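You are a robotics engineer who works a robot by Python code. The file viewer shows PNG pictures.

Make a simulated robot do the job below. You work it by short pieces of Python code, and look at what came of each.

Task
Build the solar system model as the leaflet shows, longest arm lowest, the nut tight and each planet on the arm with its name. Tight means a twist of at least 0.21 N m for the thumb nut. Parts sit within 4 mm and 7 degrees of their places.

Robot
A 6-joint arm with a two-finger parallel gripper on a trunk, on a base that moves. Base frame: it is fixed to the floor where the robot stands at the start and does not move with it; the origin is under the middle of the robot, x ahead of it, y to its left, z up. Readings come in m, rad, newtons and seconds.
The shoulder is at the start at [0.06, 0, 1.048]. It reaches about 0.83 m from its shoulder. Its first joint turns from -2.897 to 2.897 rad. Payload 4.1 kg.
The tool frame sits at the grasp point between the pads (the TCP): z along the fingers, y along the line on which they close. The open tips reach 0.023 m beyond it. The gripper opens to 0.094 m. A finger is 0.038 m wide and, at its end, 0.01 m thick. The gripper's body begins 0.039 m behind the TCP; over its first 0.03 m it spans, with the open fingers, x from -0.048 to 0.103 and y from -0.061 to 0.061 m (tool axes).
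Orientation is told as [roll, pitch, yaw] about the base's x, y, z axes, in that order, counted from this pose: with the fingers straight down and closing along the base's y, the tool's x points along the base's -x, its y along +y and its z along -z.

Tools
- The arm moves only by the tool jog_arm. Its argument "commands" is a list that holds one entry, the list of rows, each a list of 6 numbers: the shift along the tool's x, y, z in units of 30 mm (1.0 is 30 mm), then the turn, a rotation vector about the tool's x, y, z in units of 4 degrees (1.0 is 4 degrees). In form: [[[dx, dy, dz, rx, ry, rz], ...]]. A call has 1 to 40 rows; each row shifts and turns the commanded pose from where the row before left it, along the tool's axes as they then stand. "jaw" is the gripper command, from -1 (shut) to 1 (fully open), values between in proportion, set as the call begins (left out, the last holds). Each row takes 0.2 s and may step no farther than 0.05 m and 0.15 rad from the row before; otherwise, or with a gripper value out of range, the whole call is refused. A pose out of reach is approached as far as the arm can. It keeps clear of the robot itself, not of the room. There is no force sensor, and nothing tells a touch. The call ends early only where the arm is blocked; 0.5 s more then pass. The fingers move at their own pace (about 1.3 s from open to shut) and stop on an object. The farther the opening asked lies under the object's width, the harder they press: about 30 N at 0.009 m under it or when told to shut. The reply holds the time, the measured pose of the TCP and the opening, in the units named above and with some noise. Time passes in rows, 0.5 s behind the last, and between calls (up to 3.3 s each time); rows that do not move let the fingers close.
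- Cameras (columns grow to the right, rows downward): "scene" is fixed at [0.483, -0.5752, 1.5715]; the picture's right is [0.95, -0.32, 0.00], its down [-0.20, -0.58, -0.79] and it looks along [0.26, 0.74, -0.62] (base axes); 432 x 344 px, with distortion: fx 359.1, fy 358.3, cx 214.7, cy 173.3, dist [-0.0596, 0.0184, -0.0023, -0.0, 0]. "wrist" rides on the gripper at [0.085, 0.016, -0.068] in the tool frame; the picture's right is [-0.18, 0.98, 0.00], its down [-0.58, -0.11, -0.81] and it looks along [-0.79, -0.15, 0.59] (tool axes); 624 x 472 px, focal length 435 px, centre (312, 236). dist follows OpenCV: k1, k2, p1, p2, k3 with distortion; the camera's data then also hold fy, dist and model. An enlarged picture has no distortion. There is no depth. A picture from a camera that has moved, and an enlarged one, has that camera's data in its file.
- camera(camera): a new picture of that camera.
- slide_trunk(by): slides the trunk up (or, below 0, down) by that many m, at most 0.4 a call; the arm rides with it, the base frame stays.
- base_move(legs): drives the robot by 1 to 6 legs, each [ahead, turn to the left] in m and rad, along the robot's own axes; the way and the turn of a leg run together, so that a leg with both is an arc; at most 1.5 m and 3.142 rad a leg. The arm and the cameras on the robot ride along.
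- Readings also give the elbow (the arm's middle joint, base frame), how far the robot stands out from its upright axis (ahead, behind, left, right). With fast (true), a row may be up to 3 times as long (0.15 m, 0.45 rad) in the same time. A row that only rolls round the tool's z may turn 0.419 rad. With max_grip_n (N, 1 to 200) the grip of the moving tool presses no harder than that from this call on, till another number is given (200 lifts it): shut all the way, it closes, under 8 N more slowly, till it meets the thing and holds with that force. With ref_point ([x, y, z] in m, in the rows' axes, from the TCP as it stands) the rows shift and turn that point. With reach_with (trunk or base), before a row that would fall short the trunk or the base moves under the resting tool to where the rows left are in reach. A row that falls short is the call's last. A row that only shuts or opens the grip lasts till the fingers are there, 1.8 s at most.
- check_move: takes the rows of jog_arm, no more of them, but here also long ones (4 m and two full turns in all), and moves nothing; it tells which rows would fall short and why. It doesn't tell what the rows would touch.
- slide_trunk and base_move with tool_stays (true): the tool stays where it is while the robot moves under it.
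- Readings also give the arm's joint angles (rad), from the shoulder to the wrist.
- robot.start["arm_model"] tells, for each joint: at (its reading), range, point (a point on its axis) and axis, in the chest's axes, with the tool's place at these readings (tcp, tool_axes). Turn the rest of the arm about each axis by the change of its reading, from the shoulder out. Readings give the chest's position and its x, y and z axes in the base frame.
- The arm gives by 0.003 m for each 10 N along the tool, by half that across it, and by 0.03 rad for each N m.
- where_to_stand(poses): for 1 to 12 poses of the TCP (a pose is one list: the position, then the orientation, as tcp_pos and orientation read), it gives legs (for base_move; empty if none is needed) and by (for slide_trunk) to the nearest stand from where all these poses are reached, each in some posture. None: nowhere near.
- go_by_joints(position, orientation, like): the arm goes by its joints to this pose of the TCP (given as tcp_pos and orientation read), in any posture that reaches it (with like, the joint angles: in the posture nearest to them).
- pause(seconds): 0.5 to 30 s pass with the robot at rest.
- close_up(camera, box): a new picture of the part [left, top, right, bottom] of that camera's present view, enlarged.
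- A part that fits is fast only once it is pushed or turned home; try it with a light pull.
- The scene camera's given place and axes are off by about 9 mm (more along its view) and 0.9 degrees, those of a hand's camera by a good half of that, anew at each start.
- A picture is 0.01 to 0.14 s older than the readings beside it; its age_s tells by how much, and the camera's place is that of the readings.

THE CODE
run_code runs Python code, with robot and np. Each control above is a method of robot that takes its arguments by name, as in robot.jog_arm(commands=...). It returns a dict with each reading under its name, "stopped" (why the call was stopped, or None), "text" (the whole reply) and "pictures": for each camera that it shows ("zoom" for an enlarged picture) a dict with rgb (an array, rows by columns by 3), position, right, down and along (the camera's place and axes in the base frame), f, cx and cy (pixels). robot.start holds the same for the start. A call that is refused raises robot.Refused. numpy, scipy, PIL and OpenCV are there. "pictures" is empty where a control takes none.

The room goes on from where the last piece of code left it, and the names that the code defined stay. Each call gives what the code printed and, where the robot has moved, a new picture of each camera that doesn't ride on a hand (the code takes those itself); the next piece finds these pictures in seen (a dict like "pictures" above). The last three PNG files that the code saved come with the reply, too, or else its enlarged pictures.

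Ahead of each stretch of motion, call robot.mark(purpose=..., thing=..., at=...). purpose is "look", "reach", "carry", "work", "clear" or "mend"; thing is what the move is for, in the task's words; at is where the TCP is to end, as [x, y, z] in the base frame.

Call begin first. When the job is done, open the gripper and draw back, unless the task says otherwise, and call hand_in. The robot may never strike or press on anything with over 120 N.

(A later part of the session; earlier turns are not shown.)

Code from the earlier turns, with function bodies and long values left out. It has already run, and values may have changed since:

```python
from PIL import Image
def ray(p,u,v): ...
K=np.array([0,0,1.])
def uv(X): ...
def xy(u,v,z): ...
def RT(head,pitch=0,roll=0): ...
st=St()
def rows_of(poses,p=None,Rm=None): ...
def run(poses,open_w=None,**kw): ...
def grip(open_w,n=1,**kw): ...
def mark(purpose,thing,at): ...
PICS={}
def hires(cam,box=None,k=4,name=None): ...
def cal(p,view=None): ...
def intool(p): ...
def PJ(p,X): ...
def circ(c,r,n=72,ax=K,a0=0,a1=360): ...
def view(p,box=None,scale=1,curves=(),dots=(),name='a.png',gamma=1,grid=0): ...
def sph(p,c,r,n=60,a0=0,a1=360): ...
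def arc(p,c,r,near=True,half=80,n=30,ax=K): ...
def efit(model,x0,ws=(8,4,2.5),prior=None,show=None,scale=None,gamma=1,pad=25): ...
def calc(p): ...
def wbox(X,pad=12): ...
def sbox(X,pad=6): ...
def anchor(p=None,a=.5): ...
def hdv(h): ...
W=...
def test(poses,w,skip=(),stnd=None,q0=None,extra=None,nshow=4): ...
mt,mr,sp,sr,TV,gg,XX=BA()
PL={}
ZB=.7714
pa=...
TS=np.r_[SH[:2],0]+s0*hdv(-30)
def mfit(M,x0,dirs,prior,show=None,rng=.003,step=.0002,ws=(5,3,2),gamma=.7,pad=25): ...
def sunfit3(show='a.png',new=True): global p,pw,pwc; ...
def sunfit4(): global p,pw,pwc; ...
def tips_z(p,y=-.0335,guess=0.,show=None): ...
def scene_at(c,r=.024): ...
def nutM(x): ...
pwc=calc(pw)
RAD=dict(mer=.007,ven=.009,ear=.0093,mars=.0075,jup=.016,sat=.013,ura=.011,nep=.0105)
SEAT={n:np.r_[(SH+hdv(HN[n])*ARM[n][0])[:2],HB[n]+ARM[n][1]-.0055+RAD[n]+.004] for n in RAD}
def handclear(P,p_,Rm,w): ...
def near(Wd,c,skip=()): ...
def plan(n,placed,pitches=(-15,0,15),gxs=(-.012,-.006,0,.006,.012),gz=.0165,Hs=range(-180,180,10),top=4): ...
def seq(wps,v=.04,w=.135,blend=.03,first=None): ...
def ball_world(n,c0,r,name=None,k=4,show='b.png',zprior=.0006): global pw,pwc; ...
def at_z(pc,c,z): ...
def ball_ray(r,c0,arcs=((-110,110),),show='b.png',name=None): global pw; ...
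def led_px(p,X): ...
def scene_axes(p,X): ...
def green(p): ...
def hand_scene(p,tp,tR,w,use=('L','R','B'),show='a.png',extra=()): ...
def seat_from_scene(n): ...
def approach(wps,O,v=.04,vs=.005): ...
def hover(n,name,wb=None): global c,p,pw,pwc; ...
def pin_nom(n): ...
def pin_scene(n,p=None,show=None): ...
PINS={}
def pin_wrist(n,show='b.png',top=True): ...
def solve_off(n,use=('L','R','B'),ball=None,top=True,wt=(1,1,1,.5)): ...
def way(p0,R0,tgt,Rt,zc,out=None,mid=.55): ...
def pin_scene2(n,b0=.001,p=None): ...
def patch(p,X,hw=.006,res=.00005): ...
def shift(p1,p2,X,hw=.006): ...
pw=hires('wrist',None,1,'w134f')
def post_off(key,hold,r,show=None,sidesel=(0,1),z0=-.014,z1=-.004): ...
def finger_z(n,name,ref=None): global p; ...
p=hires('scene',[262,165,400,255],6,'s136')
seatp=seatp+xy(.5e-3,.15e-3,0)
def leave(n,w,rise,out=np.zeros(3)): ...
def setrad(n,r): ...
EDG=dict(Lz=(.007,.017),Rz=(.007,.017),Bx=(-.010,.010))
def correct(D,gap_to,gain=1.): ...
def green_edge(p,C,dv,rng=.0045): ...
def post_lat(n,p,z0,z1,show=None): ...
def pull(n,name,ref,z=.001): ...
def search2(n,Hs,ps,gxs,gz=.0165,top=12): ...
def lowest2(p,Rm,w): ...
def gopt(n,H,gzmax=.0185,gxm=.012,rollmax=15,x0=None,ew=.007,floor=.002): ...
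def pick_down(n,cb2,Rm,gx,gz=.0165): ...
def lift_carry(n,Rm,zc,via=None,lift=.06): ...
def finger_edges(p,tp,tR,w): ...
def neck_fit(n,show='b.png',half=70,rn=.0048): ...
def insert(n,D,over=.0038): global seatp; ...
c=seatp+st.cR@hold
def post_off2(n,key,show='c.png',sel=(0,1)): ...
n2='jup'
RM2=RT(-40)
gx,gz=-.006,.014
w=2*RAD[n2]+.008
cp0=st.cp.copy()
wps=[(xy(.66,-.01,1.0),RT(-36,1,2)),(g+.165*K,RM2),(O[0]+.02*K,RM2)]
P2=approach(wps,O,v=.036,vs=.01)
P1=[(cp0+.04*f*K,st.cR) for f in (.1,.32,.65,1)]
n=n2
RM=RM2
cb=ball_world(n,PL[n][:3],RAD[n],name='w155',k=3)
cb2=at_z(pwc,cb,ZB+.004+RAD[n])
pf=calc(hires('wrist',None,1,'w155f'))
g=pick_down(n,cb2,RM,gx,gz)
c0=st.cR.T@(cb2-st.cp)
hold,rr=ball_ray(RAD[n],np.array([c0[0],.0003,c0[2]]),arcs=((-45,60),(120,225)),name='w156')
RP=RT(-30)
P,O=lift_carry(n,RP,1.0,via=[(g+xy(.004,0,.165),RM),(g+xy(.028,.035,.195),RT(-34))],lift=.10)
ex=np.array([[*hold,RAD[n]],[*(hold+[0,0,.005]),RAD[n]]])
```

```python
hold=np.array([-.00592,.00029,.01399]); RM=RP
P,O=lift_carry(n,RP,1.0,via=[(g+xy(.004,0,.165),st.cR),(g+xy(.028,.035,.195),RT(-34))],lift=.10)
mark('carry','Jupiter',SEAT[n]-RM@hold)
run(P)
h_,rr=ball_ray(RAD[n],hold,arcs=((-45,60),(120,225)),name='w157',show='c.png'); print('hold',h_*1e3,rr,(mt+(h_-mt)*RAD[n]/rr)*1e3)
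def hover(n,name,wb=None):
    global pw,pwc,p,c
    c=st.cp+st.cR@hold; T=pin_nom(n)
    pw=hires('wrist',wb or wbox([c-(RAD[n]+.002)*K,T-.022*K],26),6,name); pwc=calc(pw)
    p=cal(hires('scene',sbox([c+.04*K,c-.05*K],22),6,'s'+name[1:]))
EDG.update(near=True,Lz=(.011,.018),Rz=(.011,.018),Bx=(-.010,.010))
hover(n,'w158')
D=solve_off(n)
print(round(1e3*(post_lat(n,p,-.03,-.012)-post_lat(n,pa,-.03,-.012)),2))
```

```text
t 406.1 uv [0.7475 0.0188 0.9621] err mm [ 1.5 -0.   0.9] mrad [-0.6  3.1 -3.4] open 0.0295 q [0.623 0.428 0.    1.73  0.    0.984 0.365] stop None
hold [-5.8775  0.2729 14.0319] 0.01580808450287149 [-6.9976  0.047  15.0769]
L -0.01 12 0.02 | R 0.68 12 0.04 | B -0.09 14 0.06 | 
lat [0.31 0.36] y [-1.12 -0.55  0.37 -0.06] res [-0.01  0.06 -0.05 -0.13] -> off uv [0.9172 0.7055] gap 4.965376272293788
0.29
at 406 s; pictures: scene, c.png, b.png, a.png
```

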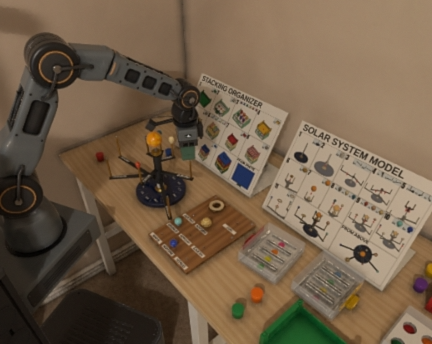

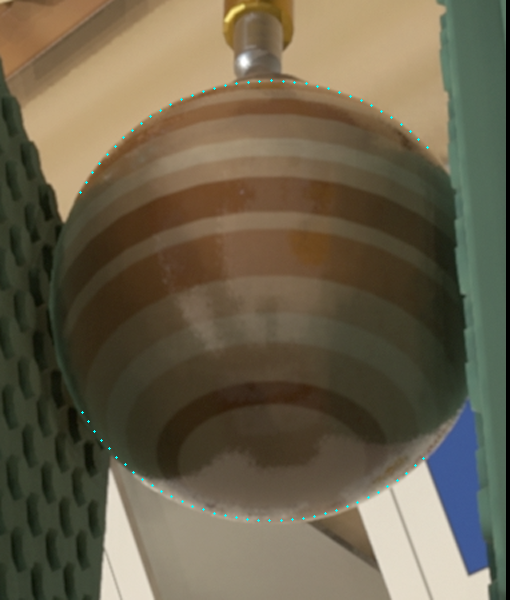

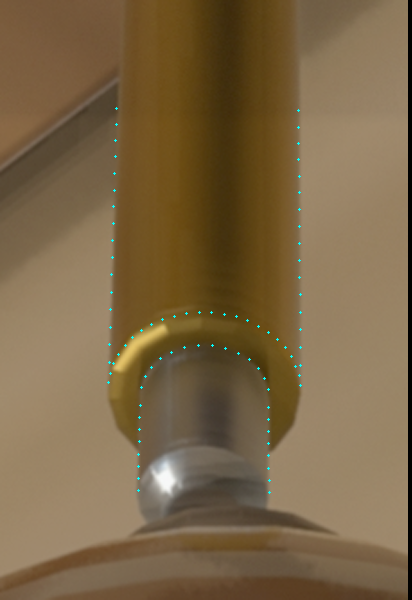

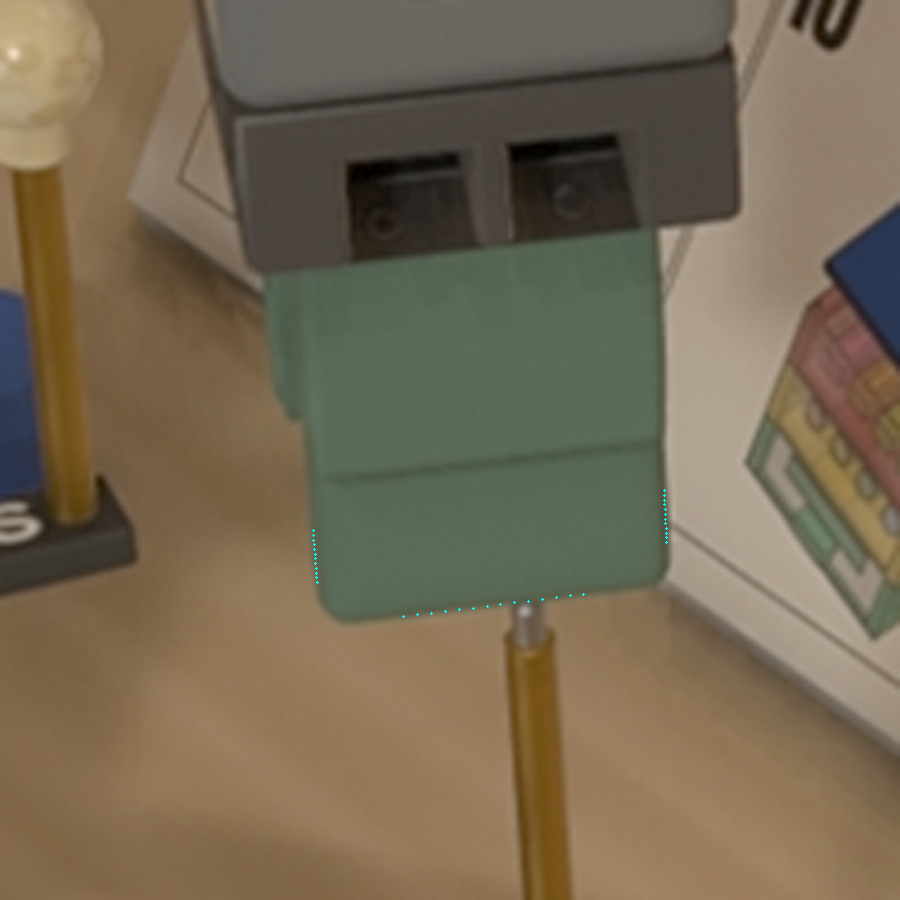

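```python
def solve2(n,zz=(-.03,-.012),**kw):
    reg=post_lat(n,p,*zz)-post_lat(n,pa,*zz); old=PINS[n].copy(); PINS[n]=old+[reg,0]; print('reg %.2f'%(reg*1e3))
    try: return solve_off(n,**kw)
    finally: PINS[n]=old
D=solve2(n)
correct(D,.0016,.9)
hover(n,'w159')
D=solve2(n,top=False)
```

```text
reg 0.29
L -0.01 12 0.02 | R 0.68 12 0.04 | B -0.09 14 0.06 | 
lat [0.31 0.36] y [-1.12 -0.55  0.08 -0.06] res [0.02 0.   0.   0.04] -> off uv [0.7157 0.8459] gap 5.1707344377589886
shift [-0.6442 -0.7613 -0.    ] down 3.5707344377589885
 t 407.0 uv [0.7449 0.0177 0.9588] err mm [-0.4 -0.4  1.2] mrad [-0.6  3.1 -3.4] open 0.0295 q [ 0.625  0.429  0.     1.738 -0.002  0.976  0.363] stop None
reg 0.40
L -0.34 12 0.03 | R 0.35 12 0.04 | B 0.70 14 0.05 | 
lat [-0.02  0.03] y [-0.77 -0.14 -0.35  0.71] res [ 0.    0.    0.   -0.02] -> off uv [-0.4536  0.0896] gap 2.693790973703231
at 407 s; pictures: scene, b.png, a.png
```

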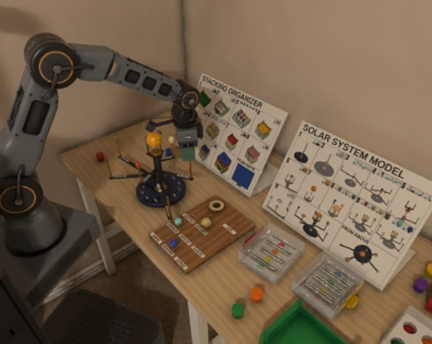

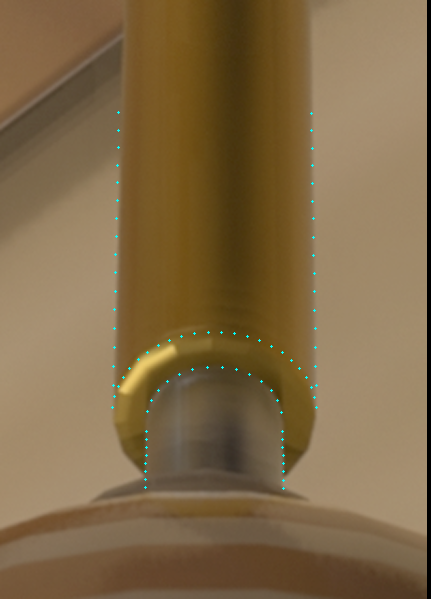

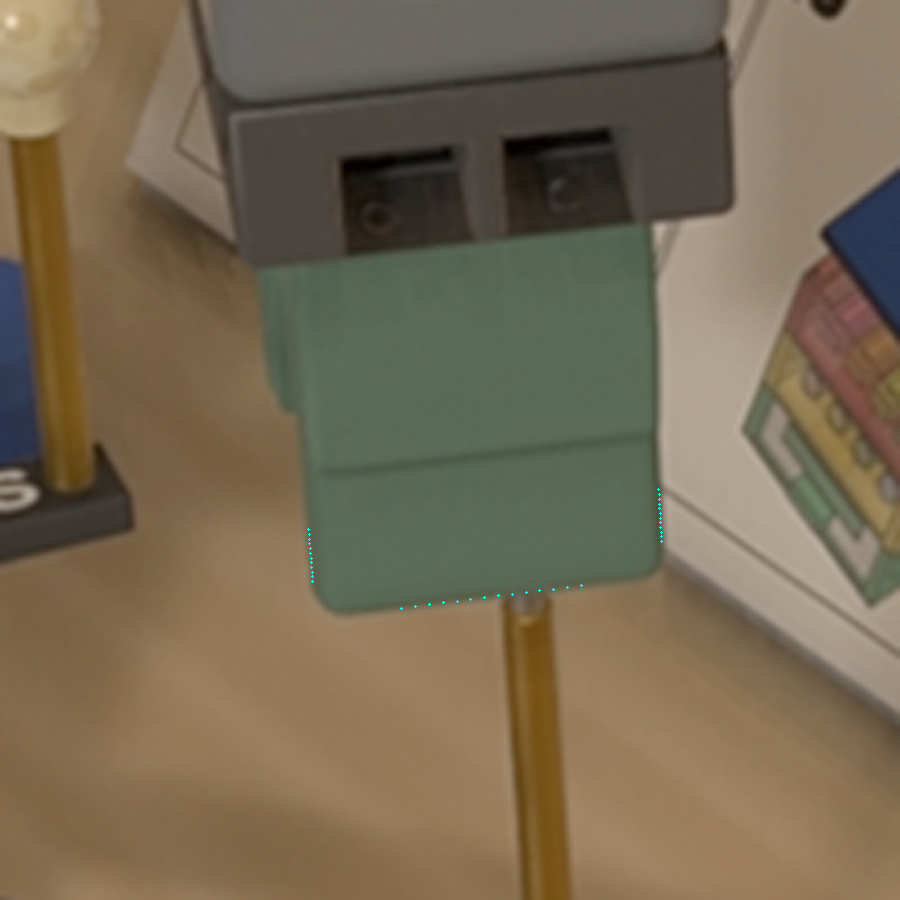

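```python
def base_pic(name): return cal(hires('scene',sbox([TS+[0,0,.77]+hdv(a)*.09 for a in(0,90,180,270)],4),6,name))
def base_shift(p0,p1):
    return [np.round(shift(p0,p1,X,.007)[:2],2) for X in (TS+[0,0,.772]+hdv(150)*.07,TS+[0,0,.772]+hdv(-30)*.07,TS+[0,0,.772]+hdv(-150)*.07,TS+[0,0,.772]+hdv(-90)*.07)]
b0=base_pic('b159')
insert(n,D,over=.003)
e=finger_z(n,'s160','s159')
print(post_off2(n,'w160b'))
b1=base_pic('b160'); print(base_shift(b0,b1)); view(b1,scale=2,gamma=.7,name='a.png');
```

```text
t 409.0 uv [0.7451 0.0179 0.95  ] err mm [-0.7 -0.   3.6] mrad [ 5.7 -2.8 -2.3] open 0.0295 q [0.628 0.442 0.    1.747 0.005 0.949 0.358] stop None
L -0.25 12 0.02 | R 0.47 12 0.05 | B 0.48 14 0.05 | 
cmd z -3.00 lat 0.11 B 0.48 arm [ 0.   -0.11  1.  ]
0.2631790335010824
[array([0., 0.]), array([0.01, 0.  ]), array([0.01, 0.01]), array([-0., -0.])]
at 409 s; pictures: scene, c.png, a.png
```

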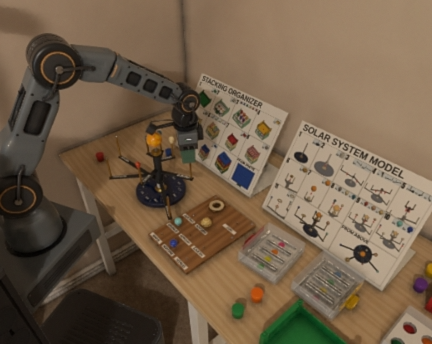

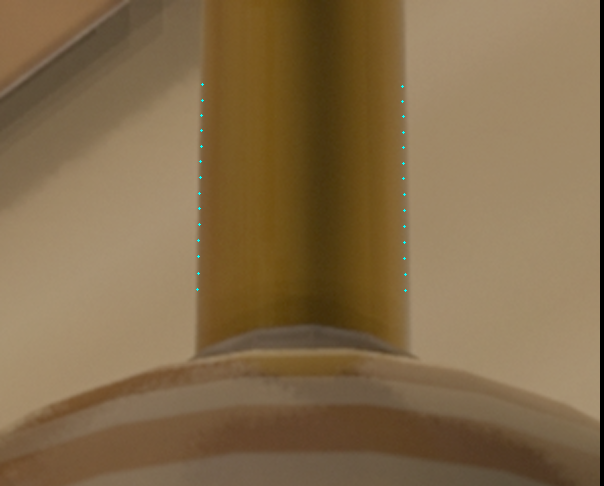

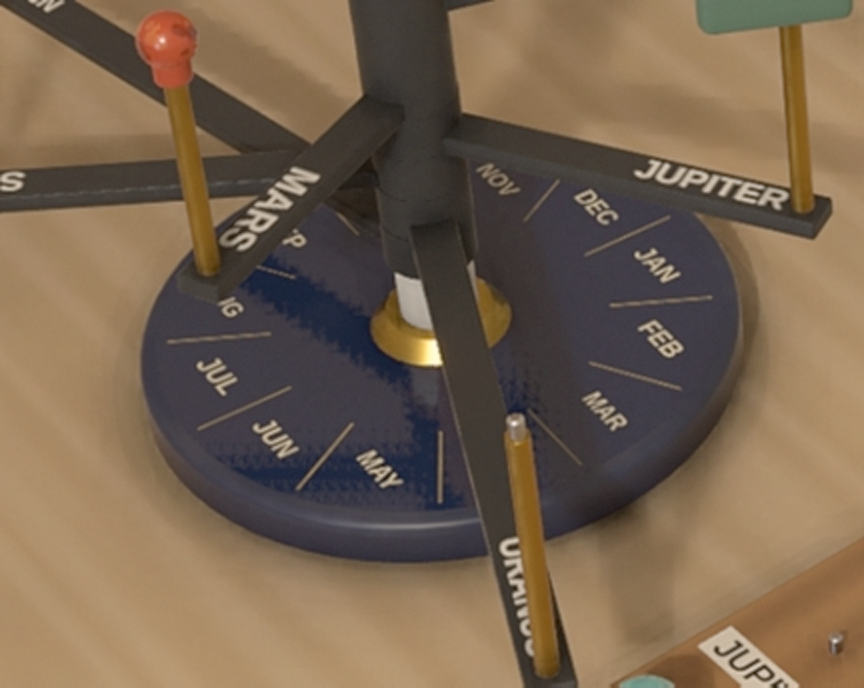

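```python
e=pull(n,'s161','s160',.0013)
print(post_off2(n,'w161b'))
print(ball_ray(RAD[n],hold,arcs=((-45,60),(120,225)),name='w161',show=None)[0]*1e3)
print('post',[round(1e3*post_lat(n,cal(PICS[k]),-.035,-.02),2) for k in('s159','s160','s161')])
```

```text
t 409.9 uv [0.7451 0.018  0.9501] err mm [-0.7  0.1 -0.6] mrad [ 4.2  1.4 -3.4] open 0.0295 q [0.628 0.443 0.    1.744 0.005 0.956 0.358] stop None
L -0.34 12 0.03 | R 0.38 12 0.05 | B 0.45 14 0.07 | 
cmd z 1.30 lat 0.02 B 0.45 arm [-0.12 -0.12  1.  ]
0.23346536896258935
[-5.9793  0.2579 13.9194]
post [np.float64(0.39), np.float64(0.42), np.float64(0.33)]
at 410 s; pictures: scene, c.png
```

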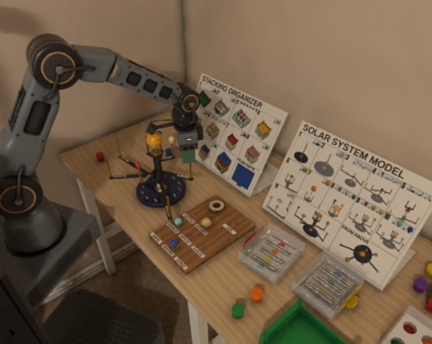

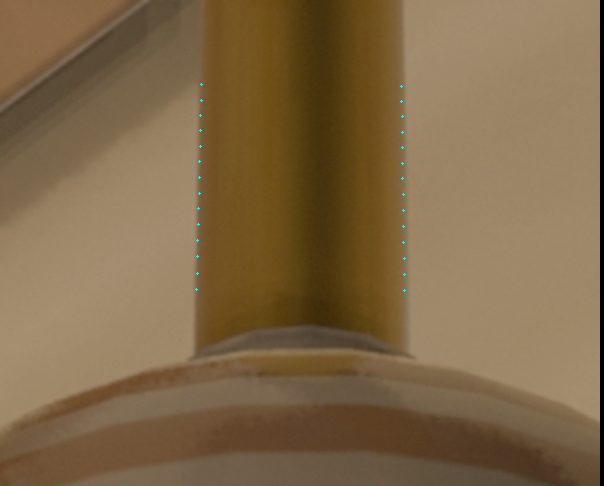

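```python
run([(seatp+z*K,st.cR) for z in (.0016,.0019)])
e=finger_z(n,'s162','s160')
print('post',[round(1e3*post_lat(n,cal(PICS[k]),-.035,-.02),2) for k in('s159','s160','s161','s162')])
print(post_off2(n,'w162b'))
```

```text
t 410.5 uv [0.7447 0.018  0.9502] err mm [-1.  -0.  -1.1] mrad [ 2.3  1.7 -6.4] open 0.0295 q [0.628 0.442 0.    1.745 0.003 0.955 0.358] stop None
L -0.51 12 0.02 | R 0.20 12 0.05 | B 0.31 14 0.05 | 
cmd z 1.90 lat -0.15 B 0.31 arm [-0.29 -0.28  1.  ]
post [np.float64(0.39), np.float64(0.42), np.float64(0.33), np.float64(0.13)]
0.16588951766891893
at 411 s; pictures: scene, c.png
```

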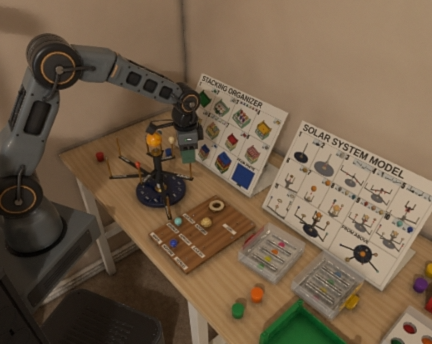

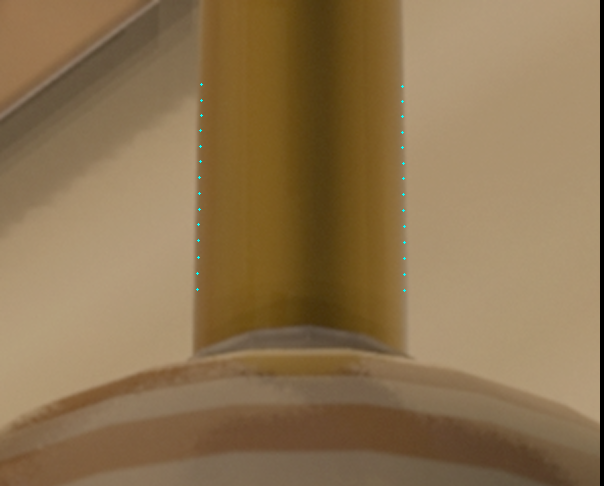

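```python
W['p_jup']=np.array([[*SEAT['jup'],RAD['jup']]])
ps_=cal(hires('scene',sbox([PL['sat'][:3],xy(.768,-.062,.781)],16),6,'s163'))
c=PL['sat'][:3]; q=PJ(ps_,c)[0]
a1=view(ps_,[q[0]-50,q[1]-45,q[0]+50,q[1]+55],6,[sph(ps_,c,.0127,24),circ(c,.0157,24)],gamma=.7,name=None)
c=xy(.768,-.062,.781); q=PJ(ps_,c)[0]
a2=view(ps_,[q[0]-75,q[1]-60,q[0]+75,q[1]+60],5,[circ(c,.025,24)],gamma=.7,name=None)
h=min(a1.shape[0],a2.shape[0]); Image.fromarray(np.hstack([a1[:h],a2[:h]])).save('a.png')
pf=calc(PICS['w141f']) if False else PICS['w141f']; Image.fromarray(pf['rgb'][30:190,470:624]).resize((770,800),Image.LANCZOS).save('b.png')
```

```text
at 411 s; pictures: a.png, b.png
```

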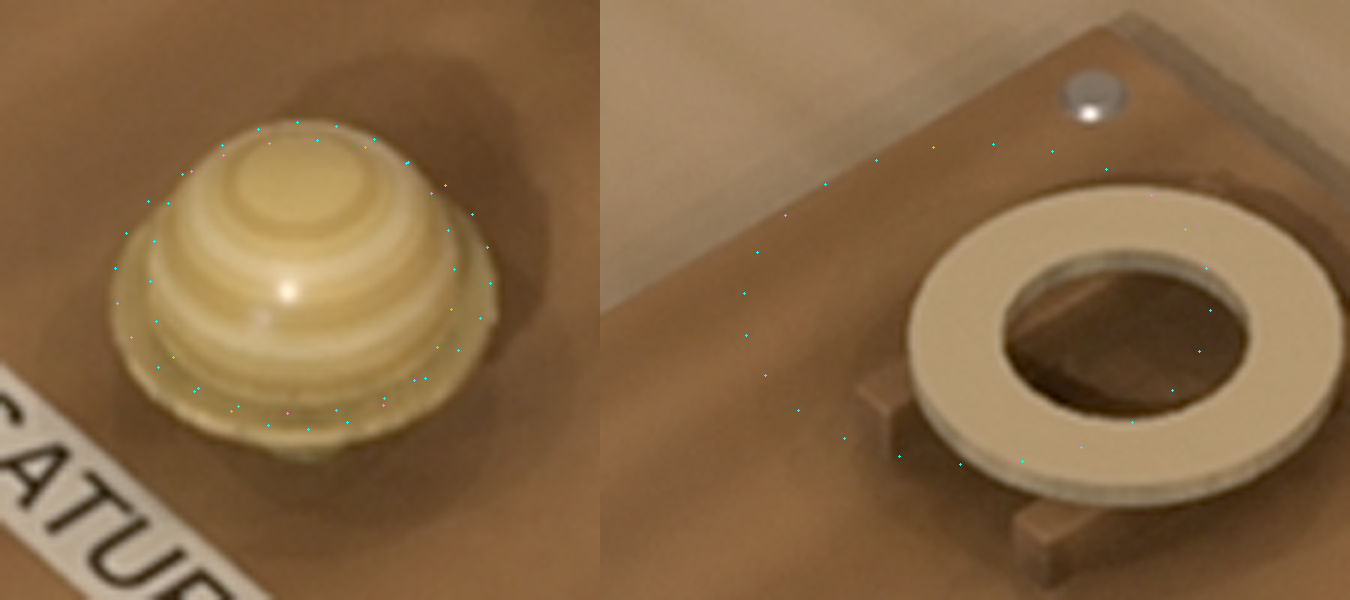

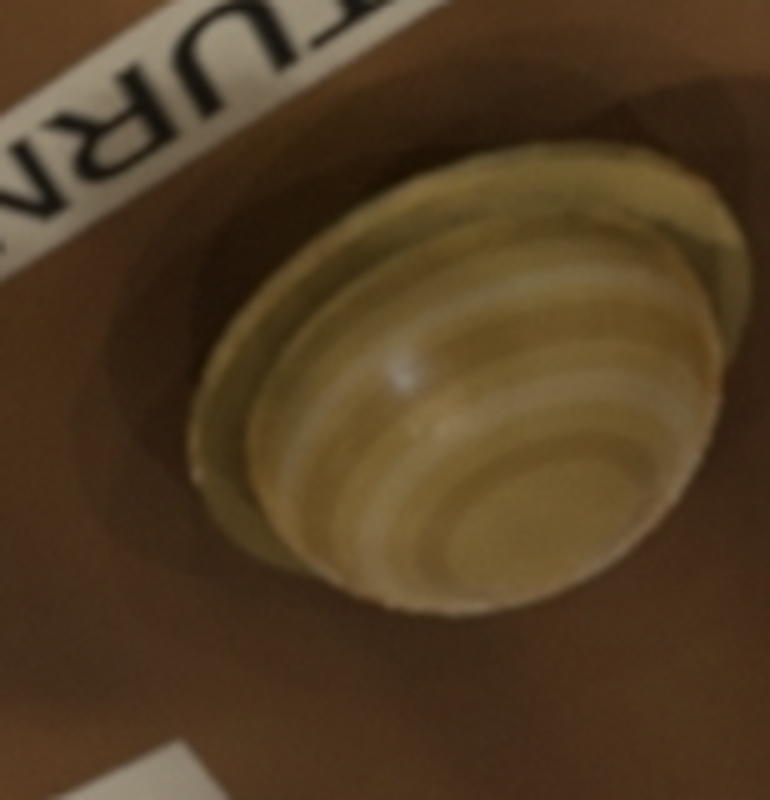

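```python
c=PL['sat'][:3]
def satM(p,x):
    C=np.array([x[0],x[1],ZB+.004+x[2]])
    return [(p,sph(p,C,x[2],20,125,235)),(p,arc(p,C-x[4]*K,x[3],True,80,24))]
try:
    xs=efit(lambda x:satM(ps_,x),[c[0],c[1],.013,.016,.0035],ws=(4,3,2),prior=(.002,.002,.0005,.001,.001),show='b.png'); print(xs,uv(np.r_[xs[:2],0]))
except Exception as e: print(e)
c=xy(.768,-.062,.781); q=PJ(ps_,c)[0]; qc=np.array([q[0]-75+(1126-600)/5,q[1]-60+335/5])
o,d=ps_['position'],ray(ps_,*qc) if True else None
print(o,d)
```

```text
[0.6918 0.1595 0.0181 0.0159 0.0092] [ 0.7004 -0.1162  0.    ]
[ 0.4791 -0.5603  1.5624] (array([ 0.4791, -0.5603,  1.5624]), array([ 0.2352,  0.6889, -0.6857]))
at 411 s; pictures: b.png
```

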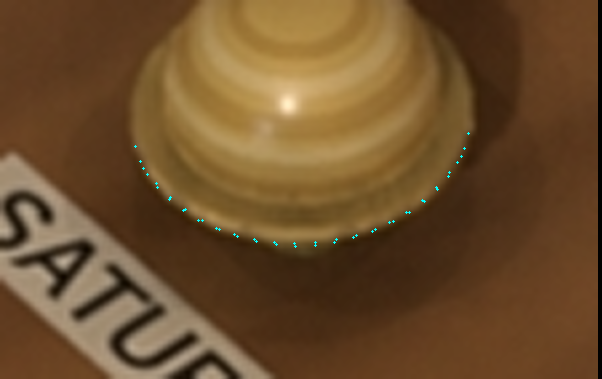

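```python
def satM(p,C,r=.013,rf=.0159,df=.0035,a=55):
    return [(p,sph(p,C,r,24,-a,a)),(p,arc(p,C-df*K,rf,True,85,30))]
c=PL['sat'][:3]
xs=efit(lambda x:satM(ps_,np.array([x[0],x[1],ZB+.004+x[2]]),x[2],x[3],x[4]),[c[0],c[1],.013,.016,.004],ws=(3,2),prior=(.002,.002,.0003,.001,.001),show='b.png'); print(xs,uv(np.r_[xs[:2],0]))
o,d=ray(ps_,*qc); c=o+d*(.7825-o[2])/d[2]; print(uv(c))
def ringM(p,C,ro,ri,t):
    return [(p,arc(p,C,ro,False,85,30)),(p,arc(p,C-t*K,ro,True,85,30)),(p,arc(p,C,ri,True,80,24)),(p,arc(p,C,ri,False,70,20)),(p,arc(p,C,ro,True,60,20))]
xr=efit(lambda x:ringM(ps_,np.r_[x[:2],.7825],x[2],x[3],x[4]),[c[0],c[1],.0235,.0133,.003],ws=(4,3,2),prior=(.003,.003,.002,.001,.001),show='a.png'); print(xr,uv(np.r_[xr[:2],.7825]))
CR=np.r_[xr[:2],.7825]
W['ring']=np.c_[circ(CR-.0015*K,.0205,24),np.full(24,.004)]
```

```text
[0.6918 0.1591 0.013  0.0159 0.0037] [ 0.7002 -0.1166  0.    ]
[ 0.7753 -0.078   0.7825]
[0.746  0.2224 0.024  0.0119 0.0004] [ 0.7745 -0.0787  0.7825]
at 411 s; pictures: b.png, a.png
```

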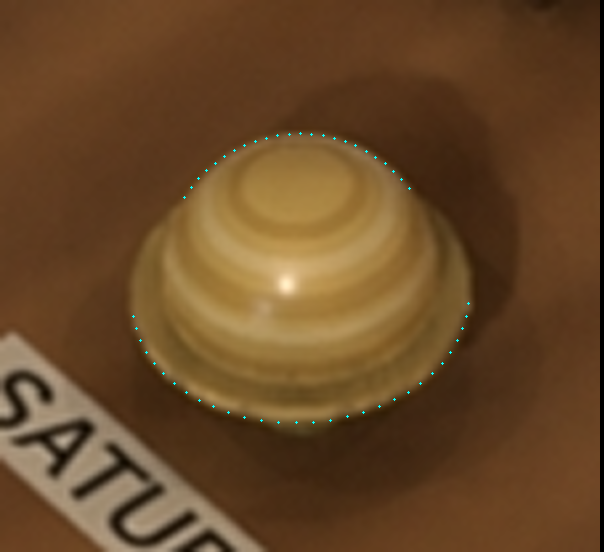

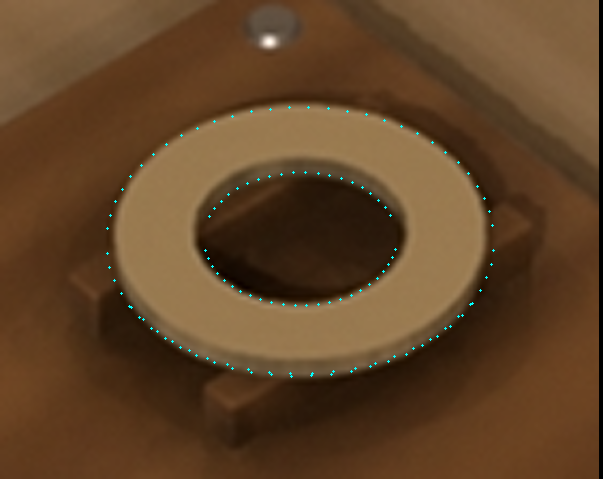

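```python
n2='sat'; PL['sat']=np.r_[xs[:2],ZB+.017,.013]; RM2=RT(-60); gx,gz=0.,.013; w=.040
g=PL[n2][:3]-RM2@[gx,0,gz]; O=(g+.034*K,RM2)
cp0=st.cp.copy(); st.cp=cp0+.04*K
wps=[(xy(.72,-.08,.985),RT(-50)),(g+.13*K,RM2),(O[0]+.02*K,RM2)]
P2=approach(wps,O,v=.038,vs=.01); st.cp=cp0
P1=[(cp0+.04*f*K,st.cR) for f in (.1,.32,.65,1)]
test(P1,w,skip=('p_jup','jup'),nshow=3); test(P2,w,nshow=6)
test([(g+k*K,RM2) for k in(.03,.015,0)],w,skip=('p_sat',))
RP=RT(-22); S=SEAT[n2]-RP@[gx,0,gz]
test([(S+k*K,RP) for k in (.06,.03,.01,0,-.003)],w,skip=('p_sat','sat'),nshow=6)
print(np.round([uv(a) for a,_ in P2],3))
```

```text
n 4 ikerr 0.0000 qend [0.63 0.39 0.   1.7  0.   1.06 0.36] min|q6| 0.96 q4 1.70..1.74 maxstep 0.04 [(26.9, 'p_sun', 'cam', 0), (33.9, 'p_ven', 'finger', 0), (38.8, 'ven', 'finger', 0)]
n 13 ikerr 0.0000 qend [ 0.94  0.66  0.    1.8  -0.    0.68  0.57] min|q6| 0.68 q4 1.71..1.80 maxstep 0.08 [(15.2, 'p_sat', 'finger', 12), (15.7, 'p_jup', 'finger', 0), (41.0, 'ring', 'finger', 12), (43.8, 'ura', 'cam', 12), (47.6, 'jup', 'finger', 0), (55.1, 'p_ven', 'finger', 0)]
n 3 ikerr 0.0000 qend [ 0.94  0.74  0.    1.79 -0.    0.61  0.57] min|q6| 0.61 q4 1.79..1.80 maxstep 0.04 [(26.1, 'ring', 'finger', 2), (43.6, 'ura', 'cam', 0), (50.3, 'p_ura', 'finger', 2), (58.0, 'p_jup', 'cam', 0)]
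n 5 ikerr 0.0000 qend [0.07 0.05 0.   2.36 0.   0.73 0.78] min|q6| 0.73 q4 2.28..2.36 maxstep 0.10 [(77.7, 'p_mer', 'box', 4), (79.9, 'p_mars', 'housing', 4), (82.8, 'p_sun', 'box', 4), (83.7, 'mer', 'box', 4), (89.0, 'mars', 'housing', 4), (106.6, 'nut', 'box', 4)]
[[ 0.742  0.002  0.99 ]
 [ 0.733 -0.03   0.988]
 [ 0.725 -0.062  0.985]
 [ 0.716 -0.087  0.972]
 [ 0.706 -0.105  0.947]
 [ 0.701 -0.115  0.918]
 [ 0.7   -0.117  0.885]
 [ 0.7   -0.117  0.864]
 [ 0.7   -0.117  0.855]
 [ 0.7   -0.117  0.849]
 [ 0.7   -0.117  0.842]
 [ 0.7   -0.117  0.838]
 [ 0.7   -0.117  0.835]]
at 411 s; pictures: none, as the robot has not moved
```

```python
leave('jup',.040,.04)
n=n2; RM=RM2; mark('reach','Saturn',g)
run(P2,w)
c0=PL[n][:3]
pw=hires('wrist',wbox([c0],435*.017/np.linalg.norm(c0-st.cp-st.cR@mt)+16),3,'w164'); anchor(pw,.4); pwc=calc(pw)
d=c0-pwc['position']; d[2]=0; d/=np.linalg.norm(d)
cb=mfit(lambda x:satM(pwc,x,df=.0037,a=70),c0,[np.cross(K,d),d],(.004,.004,.0006),'b.png',rng=.004,ws=(6,4,2.5),gamma=.8,pad=60)
cb2=at_z(pwc,cb,c0[2]); print(uv(cb),uv(cb2),uv(c0),efit.med)
pf=calc(hires('wrist',None,1,'w164f')); view(pf,scale=1.3,name='a.png');
```

```text
t 411.3 uv [0.7447 0.0176 0.9525] err mm [-1.1 -0.4  1.2] mrad [ 1.5  3.8 -4.4] open 0.0397 q [0.627 0.44  0.    1.744 0.003 0.958 0.36 ] stop None
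 t 412.6 uv [0.7462 0.0175 0.9926] err mm [ 0.4 -0.5  1.3] mrad [ 1.5  3.8 -4.4] open 0.0397 q [0.627 0.384 0.    1.696 0.003 1.061 0.36 ] stop None
 t 415.6 uv [ 0.7    -0.1171  0.8364] err mm [-0.2 -0.5  1. ] mrad [ 0.6  0.8 -1.8] open 0.0397 q [0.935 0.66  0.    1.794 0.002 0.689 0.572] stop None
[ 0.6998 -0.1174  0.7877] [ 0.6997 -0.1169  0.7884] [ 0.7002 -0.1166  0.7884] 0.3387129367097758
at 416 s; pictures: scene, b.png, a.png
```

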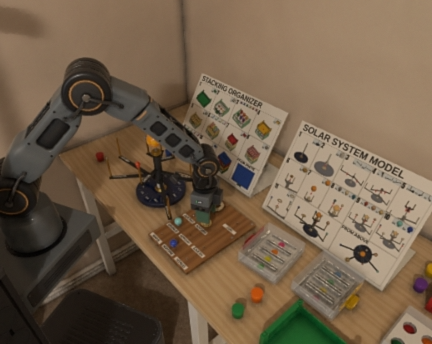

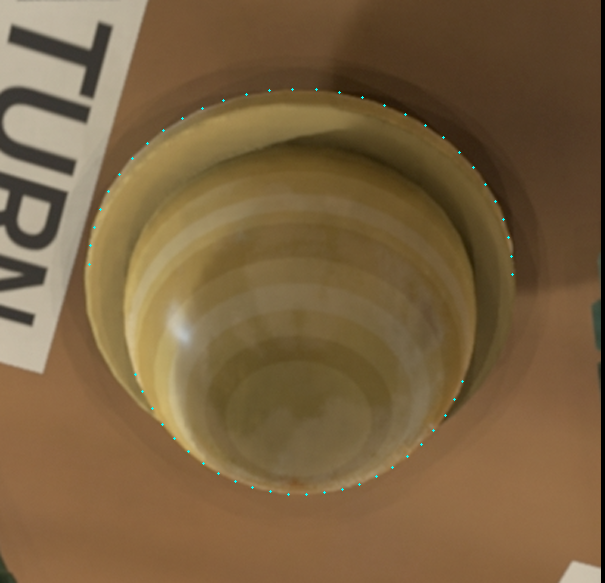

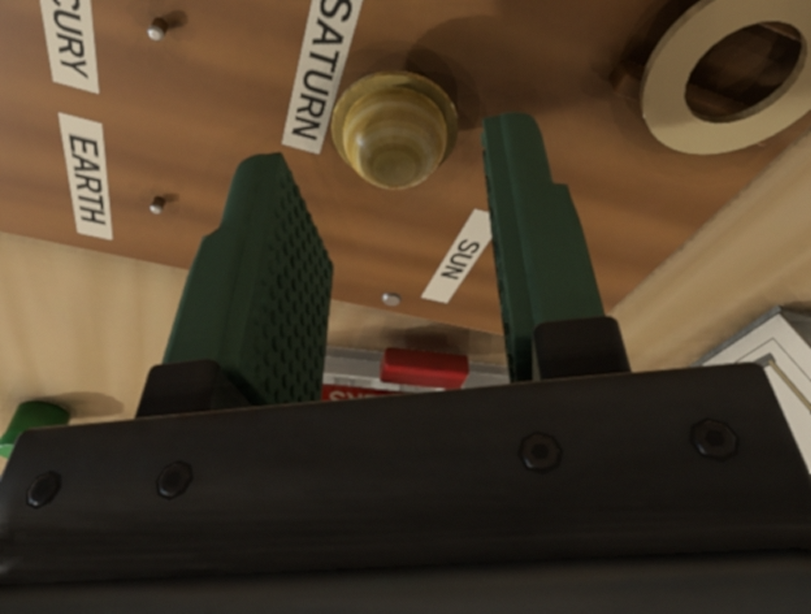

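```python
pr=hires('wrist',wbox([CR],95),4,'w164r'); pr=calc(pr); PICS['ring1']=pr
g=pick_down(n,cb2,RM,gx,gz)
grip(0)
c0=st.cR.T@(cb2-st.cp)
def sat_tool(c0,name,show='b.png'):
    global pw
    pi0=intool(dict(f=434.8,cx=312,cy=236)); q=PJ(pi0,c0)[0]; rr=434.8*.017/np.linalg.norm(c0-mt)+14
    pw=hires('wrist',[q[0]-rr,q[1]-rr,q[0]+rr,q[1]+rr],3,name); pi_=intool(pw); pi_['up']=-K
    d=(c0-mt)/np.linalg.norm(c0-mt); e1=np.cross(d,K); e1/=np.linalg.norm(e1); e2=np.cross(d,e1)
    M=lambda x:[(pi_,sph(pi_,c0+x[0]*e1+x[1]*e2,.013,36,-65,65)),(pi_,arc(pi_,c0+x[0]*e1+x[1]*e2+x[2]*K,.0159,True,60,30))]
    x=mfit(M,[0,0,.0037],[[1,0,0],[0,1,0]],(.003,.003,.001),show,rng=.002,ws=(5,3,2),gamma=.8,pad=60)
    return c0+x[0]*e1+x[1]*e2,x[2]
hold,df=sat_tool(c0,'w165'); print(c0*1e3,hold*1e3,df,efit.med)
```

```text
t 417.0 uv [ 0.7002 -0.1181  0.8016] err mm [ 0.8 -1.1  0.2] mrad [ 0.6  0.8 -1.8] open 0.0397 q [0.939 0.737 0.    1.785 0.002 0.621 0.569] stop None
 t 417.8 uv [ 0.7001 -0.118   0.8014] err mm [ 0.7 -0.9  0. ] mrad [ 0.6  0.8 -1.8] open 0.0304 q [0.939 0.737 0.    1.787 0.002 0.62  0.569] stop None
[-0.   0.3 13. ] [ 0.2111  0.3614 13.2279] 0.0033352781565295633 0.2984017427936374
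at 418 s; pictures: scene, b.png
```

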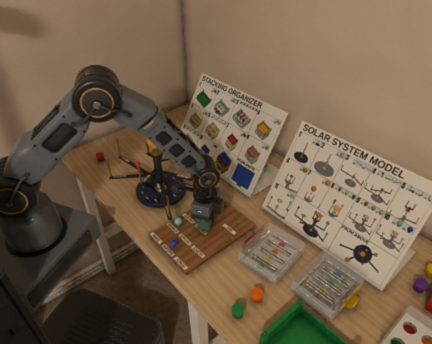

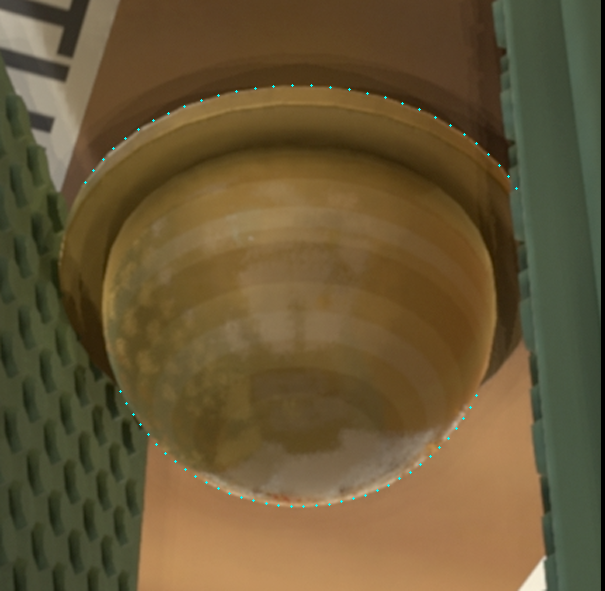

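```python
hold=np.array([.0001,.00033,.0133]); W['p_sat']=np.array([[9,9,9,.009]])
RP=RT(-22); R_=st.cR.copy()
via=[(g+xy(-.01,.005,.17),R_),(xy(.64,-.01,1.012),RT(-48)),(xy(.585,.13,1.008),RT(-30))]
P,O=lift_carry(n,RP,.992,via=via,lift=.10)
ex=np.array([[*hold,.016],[*(hold+[0,0,.003]),.016]])
test(P[:-5],.03,extra=ex,nshow=6); test(P[-5:],.03,extra=ex,skip=('sat',),nshow=3)
print(np.round([uv(a) for a,_ in P],3)); print(robot.check_move(commands=[rows_of(P)])['text'][:200])
```

```text
n 16 ikerr 0.0000 qend [ 0.11 -0.08  0.    2.29  0.    0.93  0.75] min|q6| 0.62 q4 1.79..2.29 maxstep 0.12 [(33.1, 'ring', 'finger', 0), (35.6, 'p_mars', 'held', 12), (42.6, 'ura', 'cam', 0), (47.2, 'p_sun', 'finger', 12), (49.0, 'sat', 'held', 15), (49.3, 'mars', 'held', 12)]
n 5 ikerr 0.0000 qend [0.07 0.02 0.   2.34 0.   0.78 0.78] min|q6| 0.78 q4 2.32..2.34 maxstep 0.03 [(81.6, 'p_mer', 'box', 4), (84.9, 'p_sun', 'box', 4), (86.8, 'p_mars', 'housing', 4)]
[[ 0.699 -0.117  0.805]
 [ 0.699 -0.117  0.813]
 [ 0.699 -0.117  0.829]
 [ 0.699 -0.117  0.867]
 [ 0.698 -0.116  0.904]
 [ 0.694 -0.114  0.941]
 [ 0.685 -0.103  0.971]
 [ 0.671 -0.074  0.986]
 [ 0.656 -0.042  0.999]
 [ 0.641 -0.01   1.009]
 [ 0.627  0.024  1.011]
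 [ 0.613  0.059  1.01 ]
 [ 0.599  0.094  1.009]
 [ 0.587  0.129  1.007]
 [ 0.579  0.165  1.001]
 [ 0.573  0.198  0.991]
 [ 0.571  0.211  0.964]
 [ 0.571  0.211  0.956]
 [ 0.571  0.211  0.951]
 [ 0.571  0.211  0.949]
 [ 0.571  0.211  0.948]]
every row is in reach
at 418 s; pictures: scene
```

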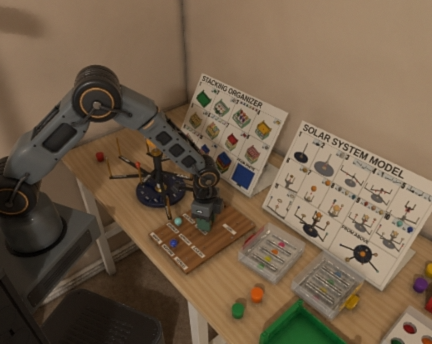

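```python
RM=RP; mark('carry','Saturn',SEAT[n]-RM@hold)
run(P)
h_,df=sat_tool(hold,'w166','c.png'); print(h_*1e3,df)
hover(n,'w167')
D=solve2(n)
```

```text
t 422.4 uv [0.5714 0.2107 0.9486] err mm [-0.   0.1  0.8] mrad [-3.  1. -1.] open 0.0304 q [ 0.066  0.014  0.     2.34  -0.002  0.789  0.78 ] stop None
[ 0.0704  0.3275 13.2695] 0.003390432832387321
reg 0.29
L -0.49 12 0.02 | R 0.03 12 0.07 | B 0.06 14 0.05 | 
lat [-0.17 -0.29] y [-0.29 -0.79 -0.51  0.37] res [-0.06  0.1  -0.08 -0.3 ] -> off uv [-0.377   0.6725] gap 5.7556167519985255
at 422 s; pictures: scene, c.png, b.png, a.png
```

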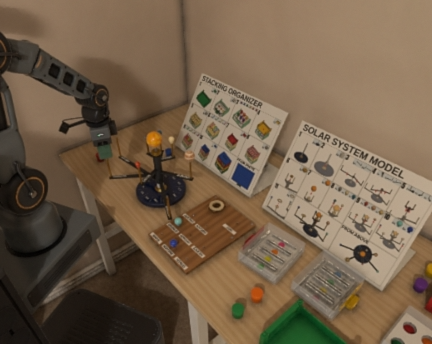

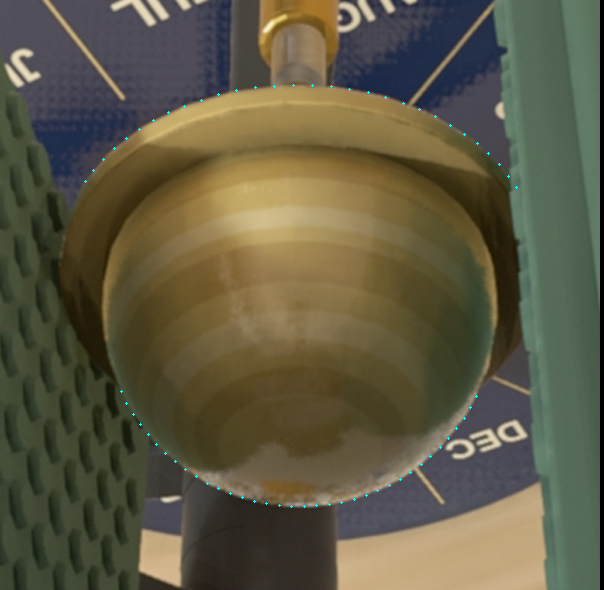

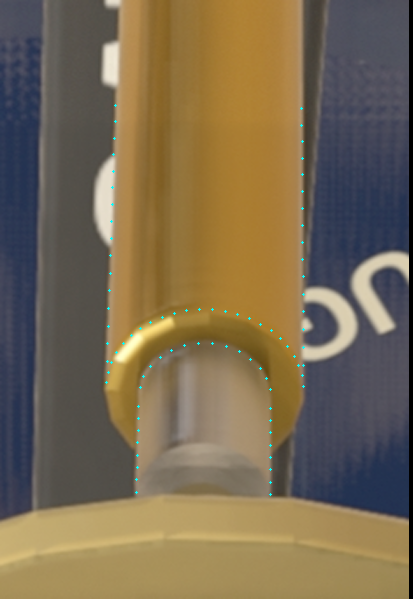

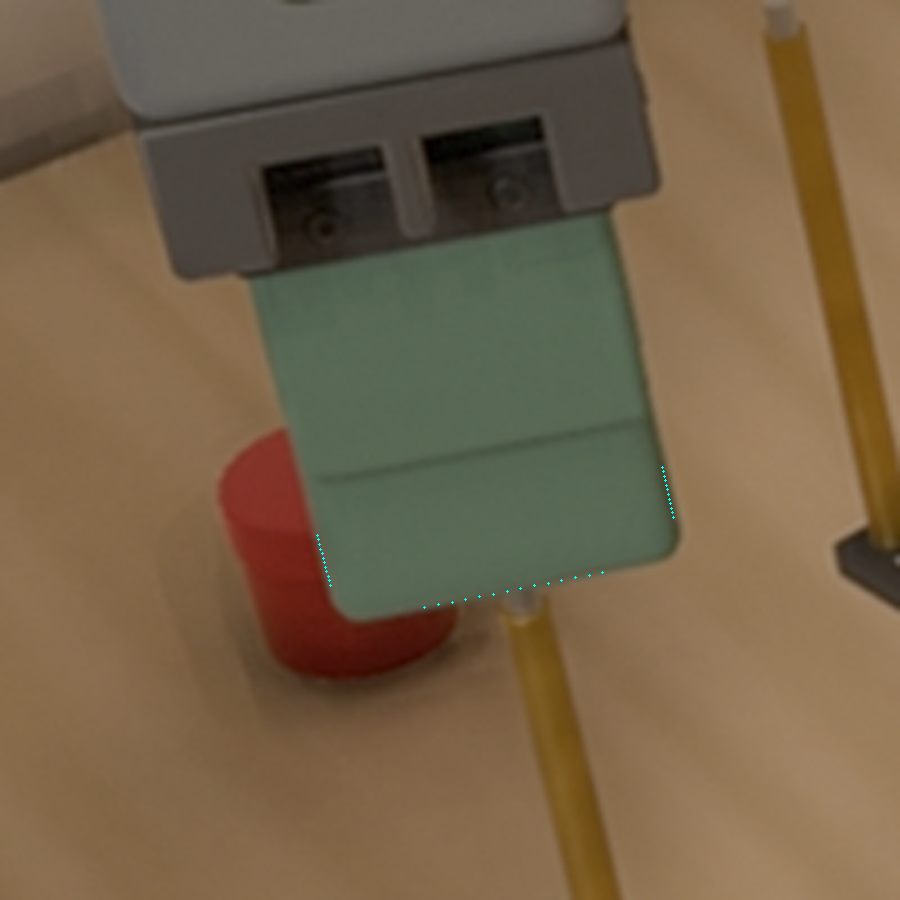

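```python
correct(D,.002,.9)
hover(n,'w168')
D=solve2(n,top=False)
```

```text
shift [ 0.3393 -0.6053 -0.    ] down 3.755616751998526
 t 423.7 uv [0.5733 0.2091 0.9433] err mm [ 1.6 -0.9 -0.8] mrad [-3.  3. -1.] open 0.0304 q [ 0.073  0.028  0.     2.344 -0.002  0.773  0.773] stop None
reg 0.37
L 0.95 12 0.03 | R 1.54 12 0.05 | B -1.23 14 0.03 | 
lat [1.27 1.22] y [-0.16 -0.28  0.89 -0.94] res [-0.03  0.07 -0.06 -0.14] -> off uv [ 1.1133 -0.8976] gap 0.9424296120559197
at 424 s; pictures: scene, b.png, a.png
```

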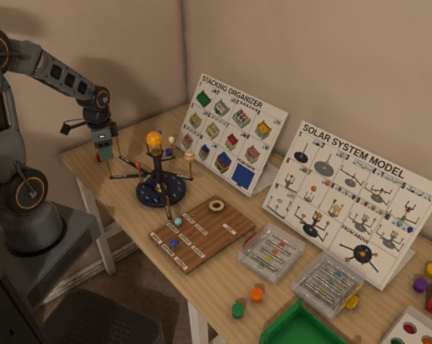

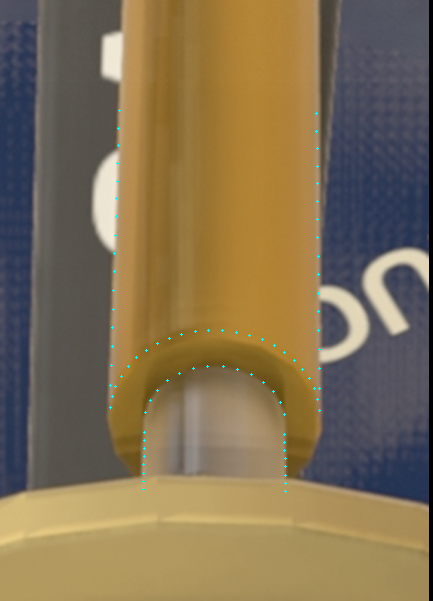

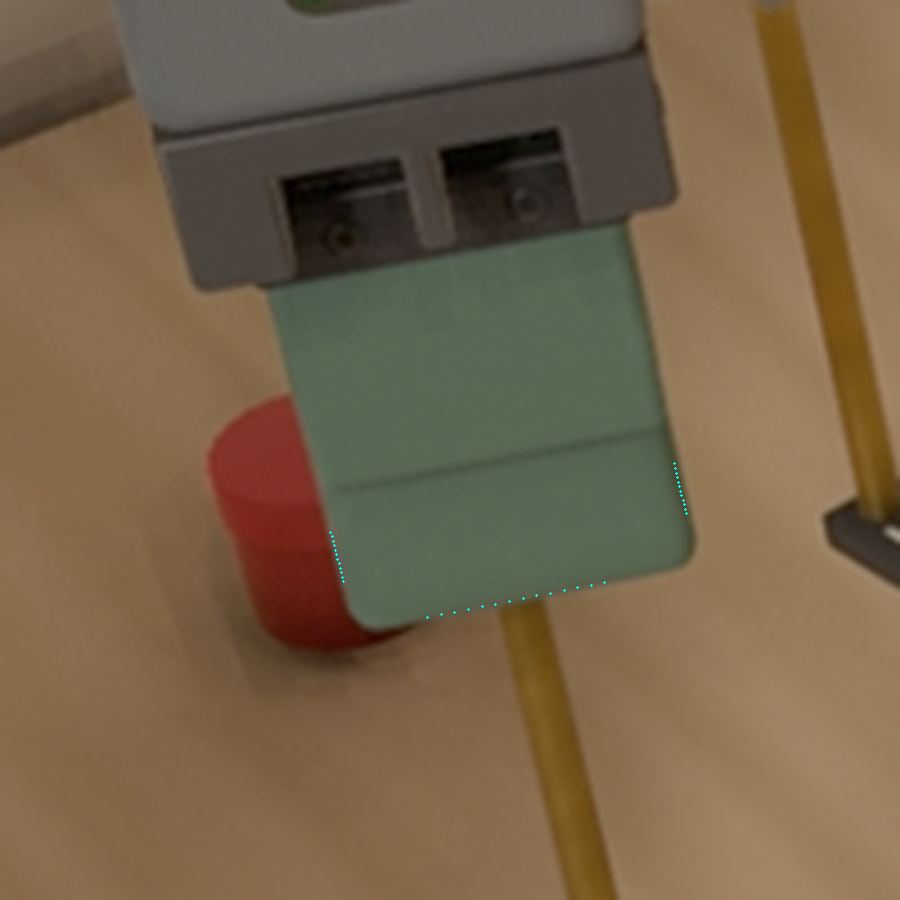

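```python
c0=st.cp.copy(); L=np.r_[D[:2],0]*.7
run([(c0-L*f,st.cR) for f in (.5,.85,1)])
hover(n,'w169')
D=solve2(n,top=False)
```

```text
t 424.7 uv [0.5706 0.2104 0.944 ] err mm [-0.3 -0.2 -0.1] mrad [-2.  1. -1.] open 0.0304 q [ 0.068  0.021  0.     2.346 -0.002  0.777  0.778] stop None
reg 0.28
L -0.05 12 0.03 | R 0.61 12 0.05 | B -0.49 14 0.06 | 
lat [0.27 0.29] y [ 0.19  0.8   0.02 -0.19] res [ 0.11 -0.18  0.16  0.53] -> off uv [-0.3911 -0.3629] gap 2.891595969146508
at 425 s; pictures: scene, b.png, a.png
```

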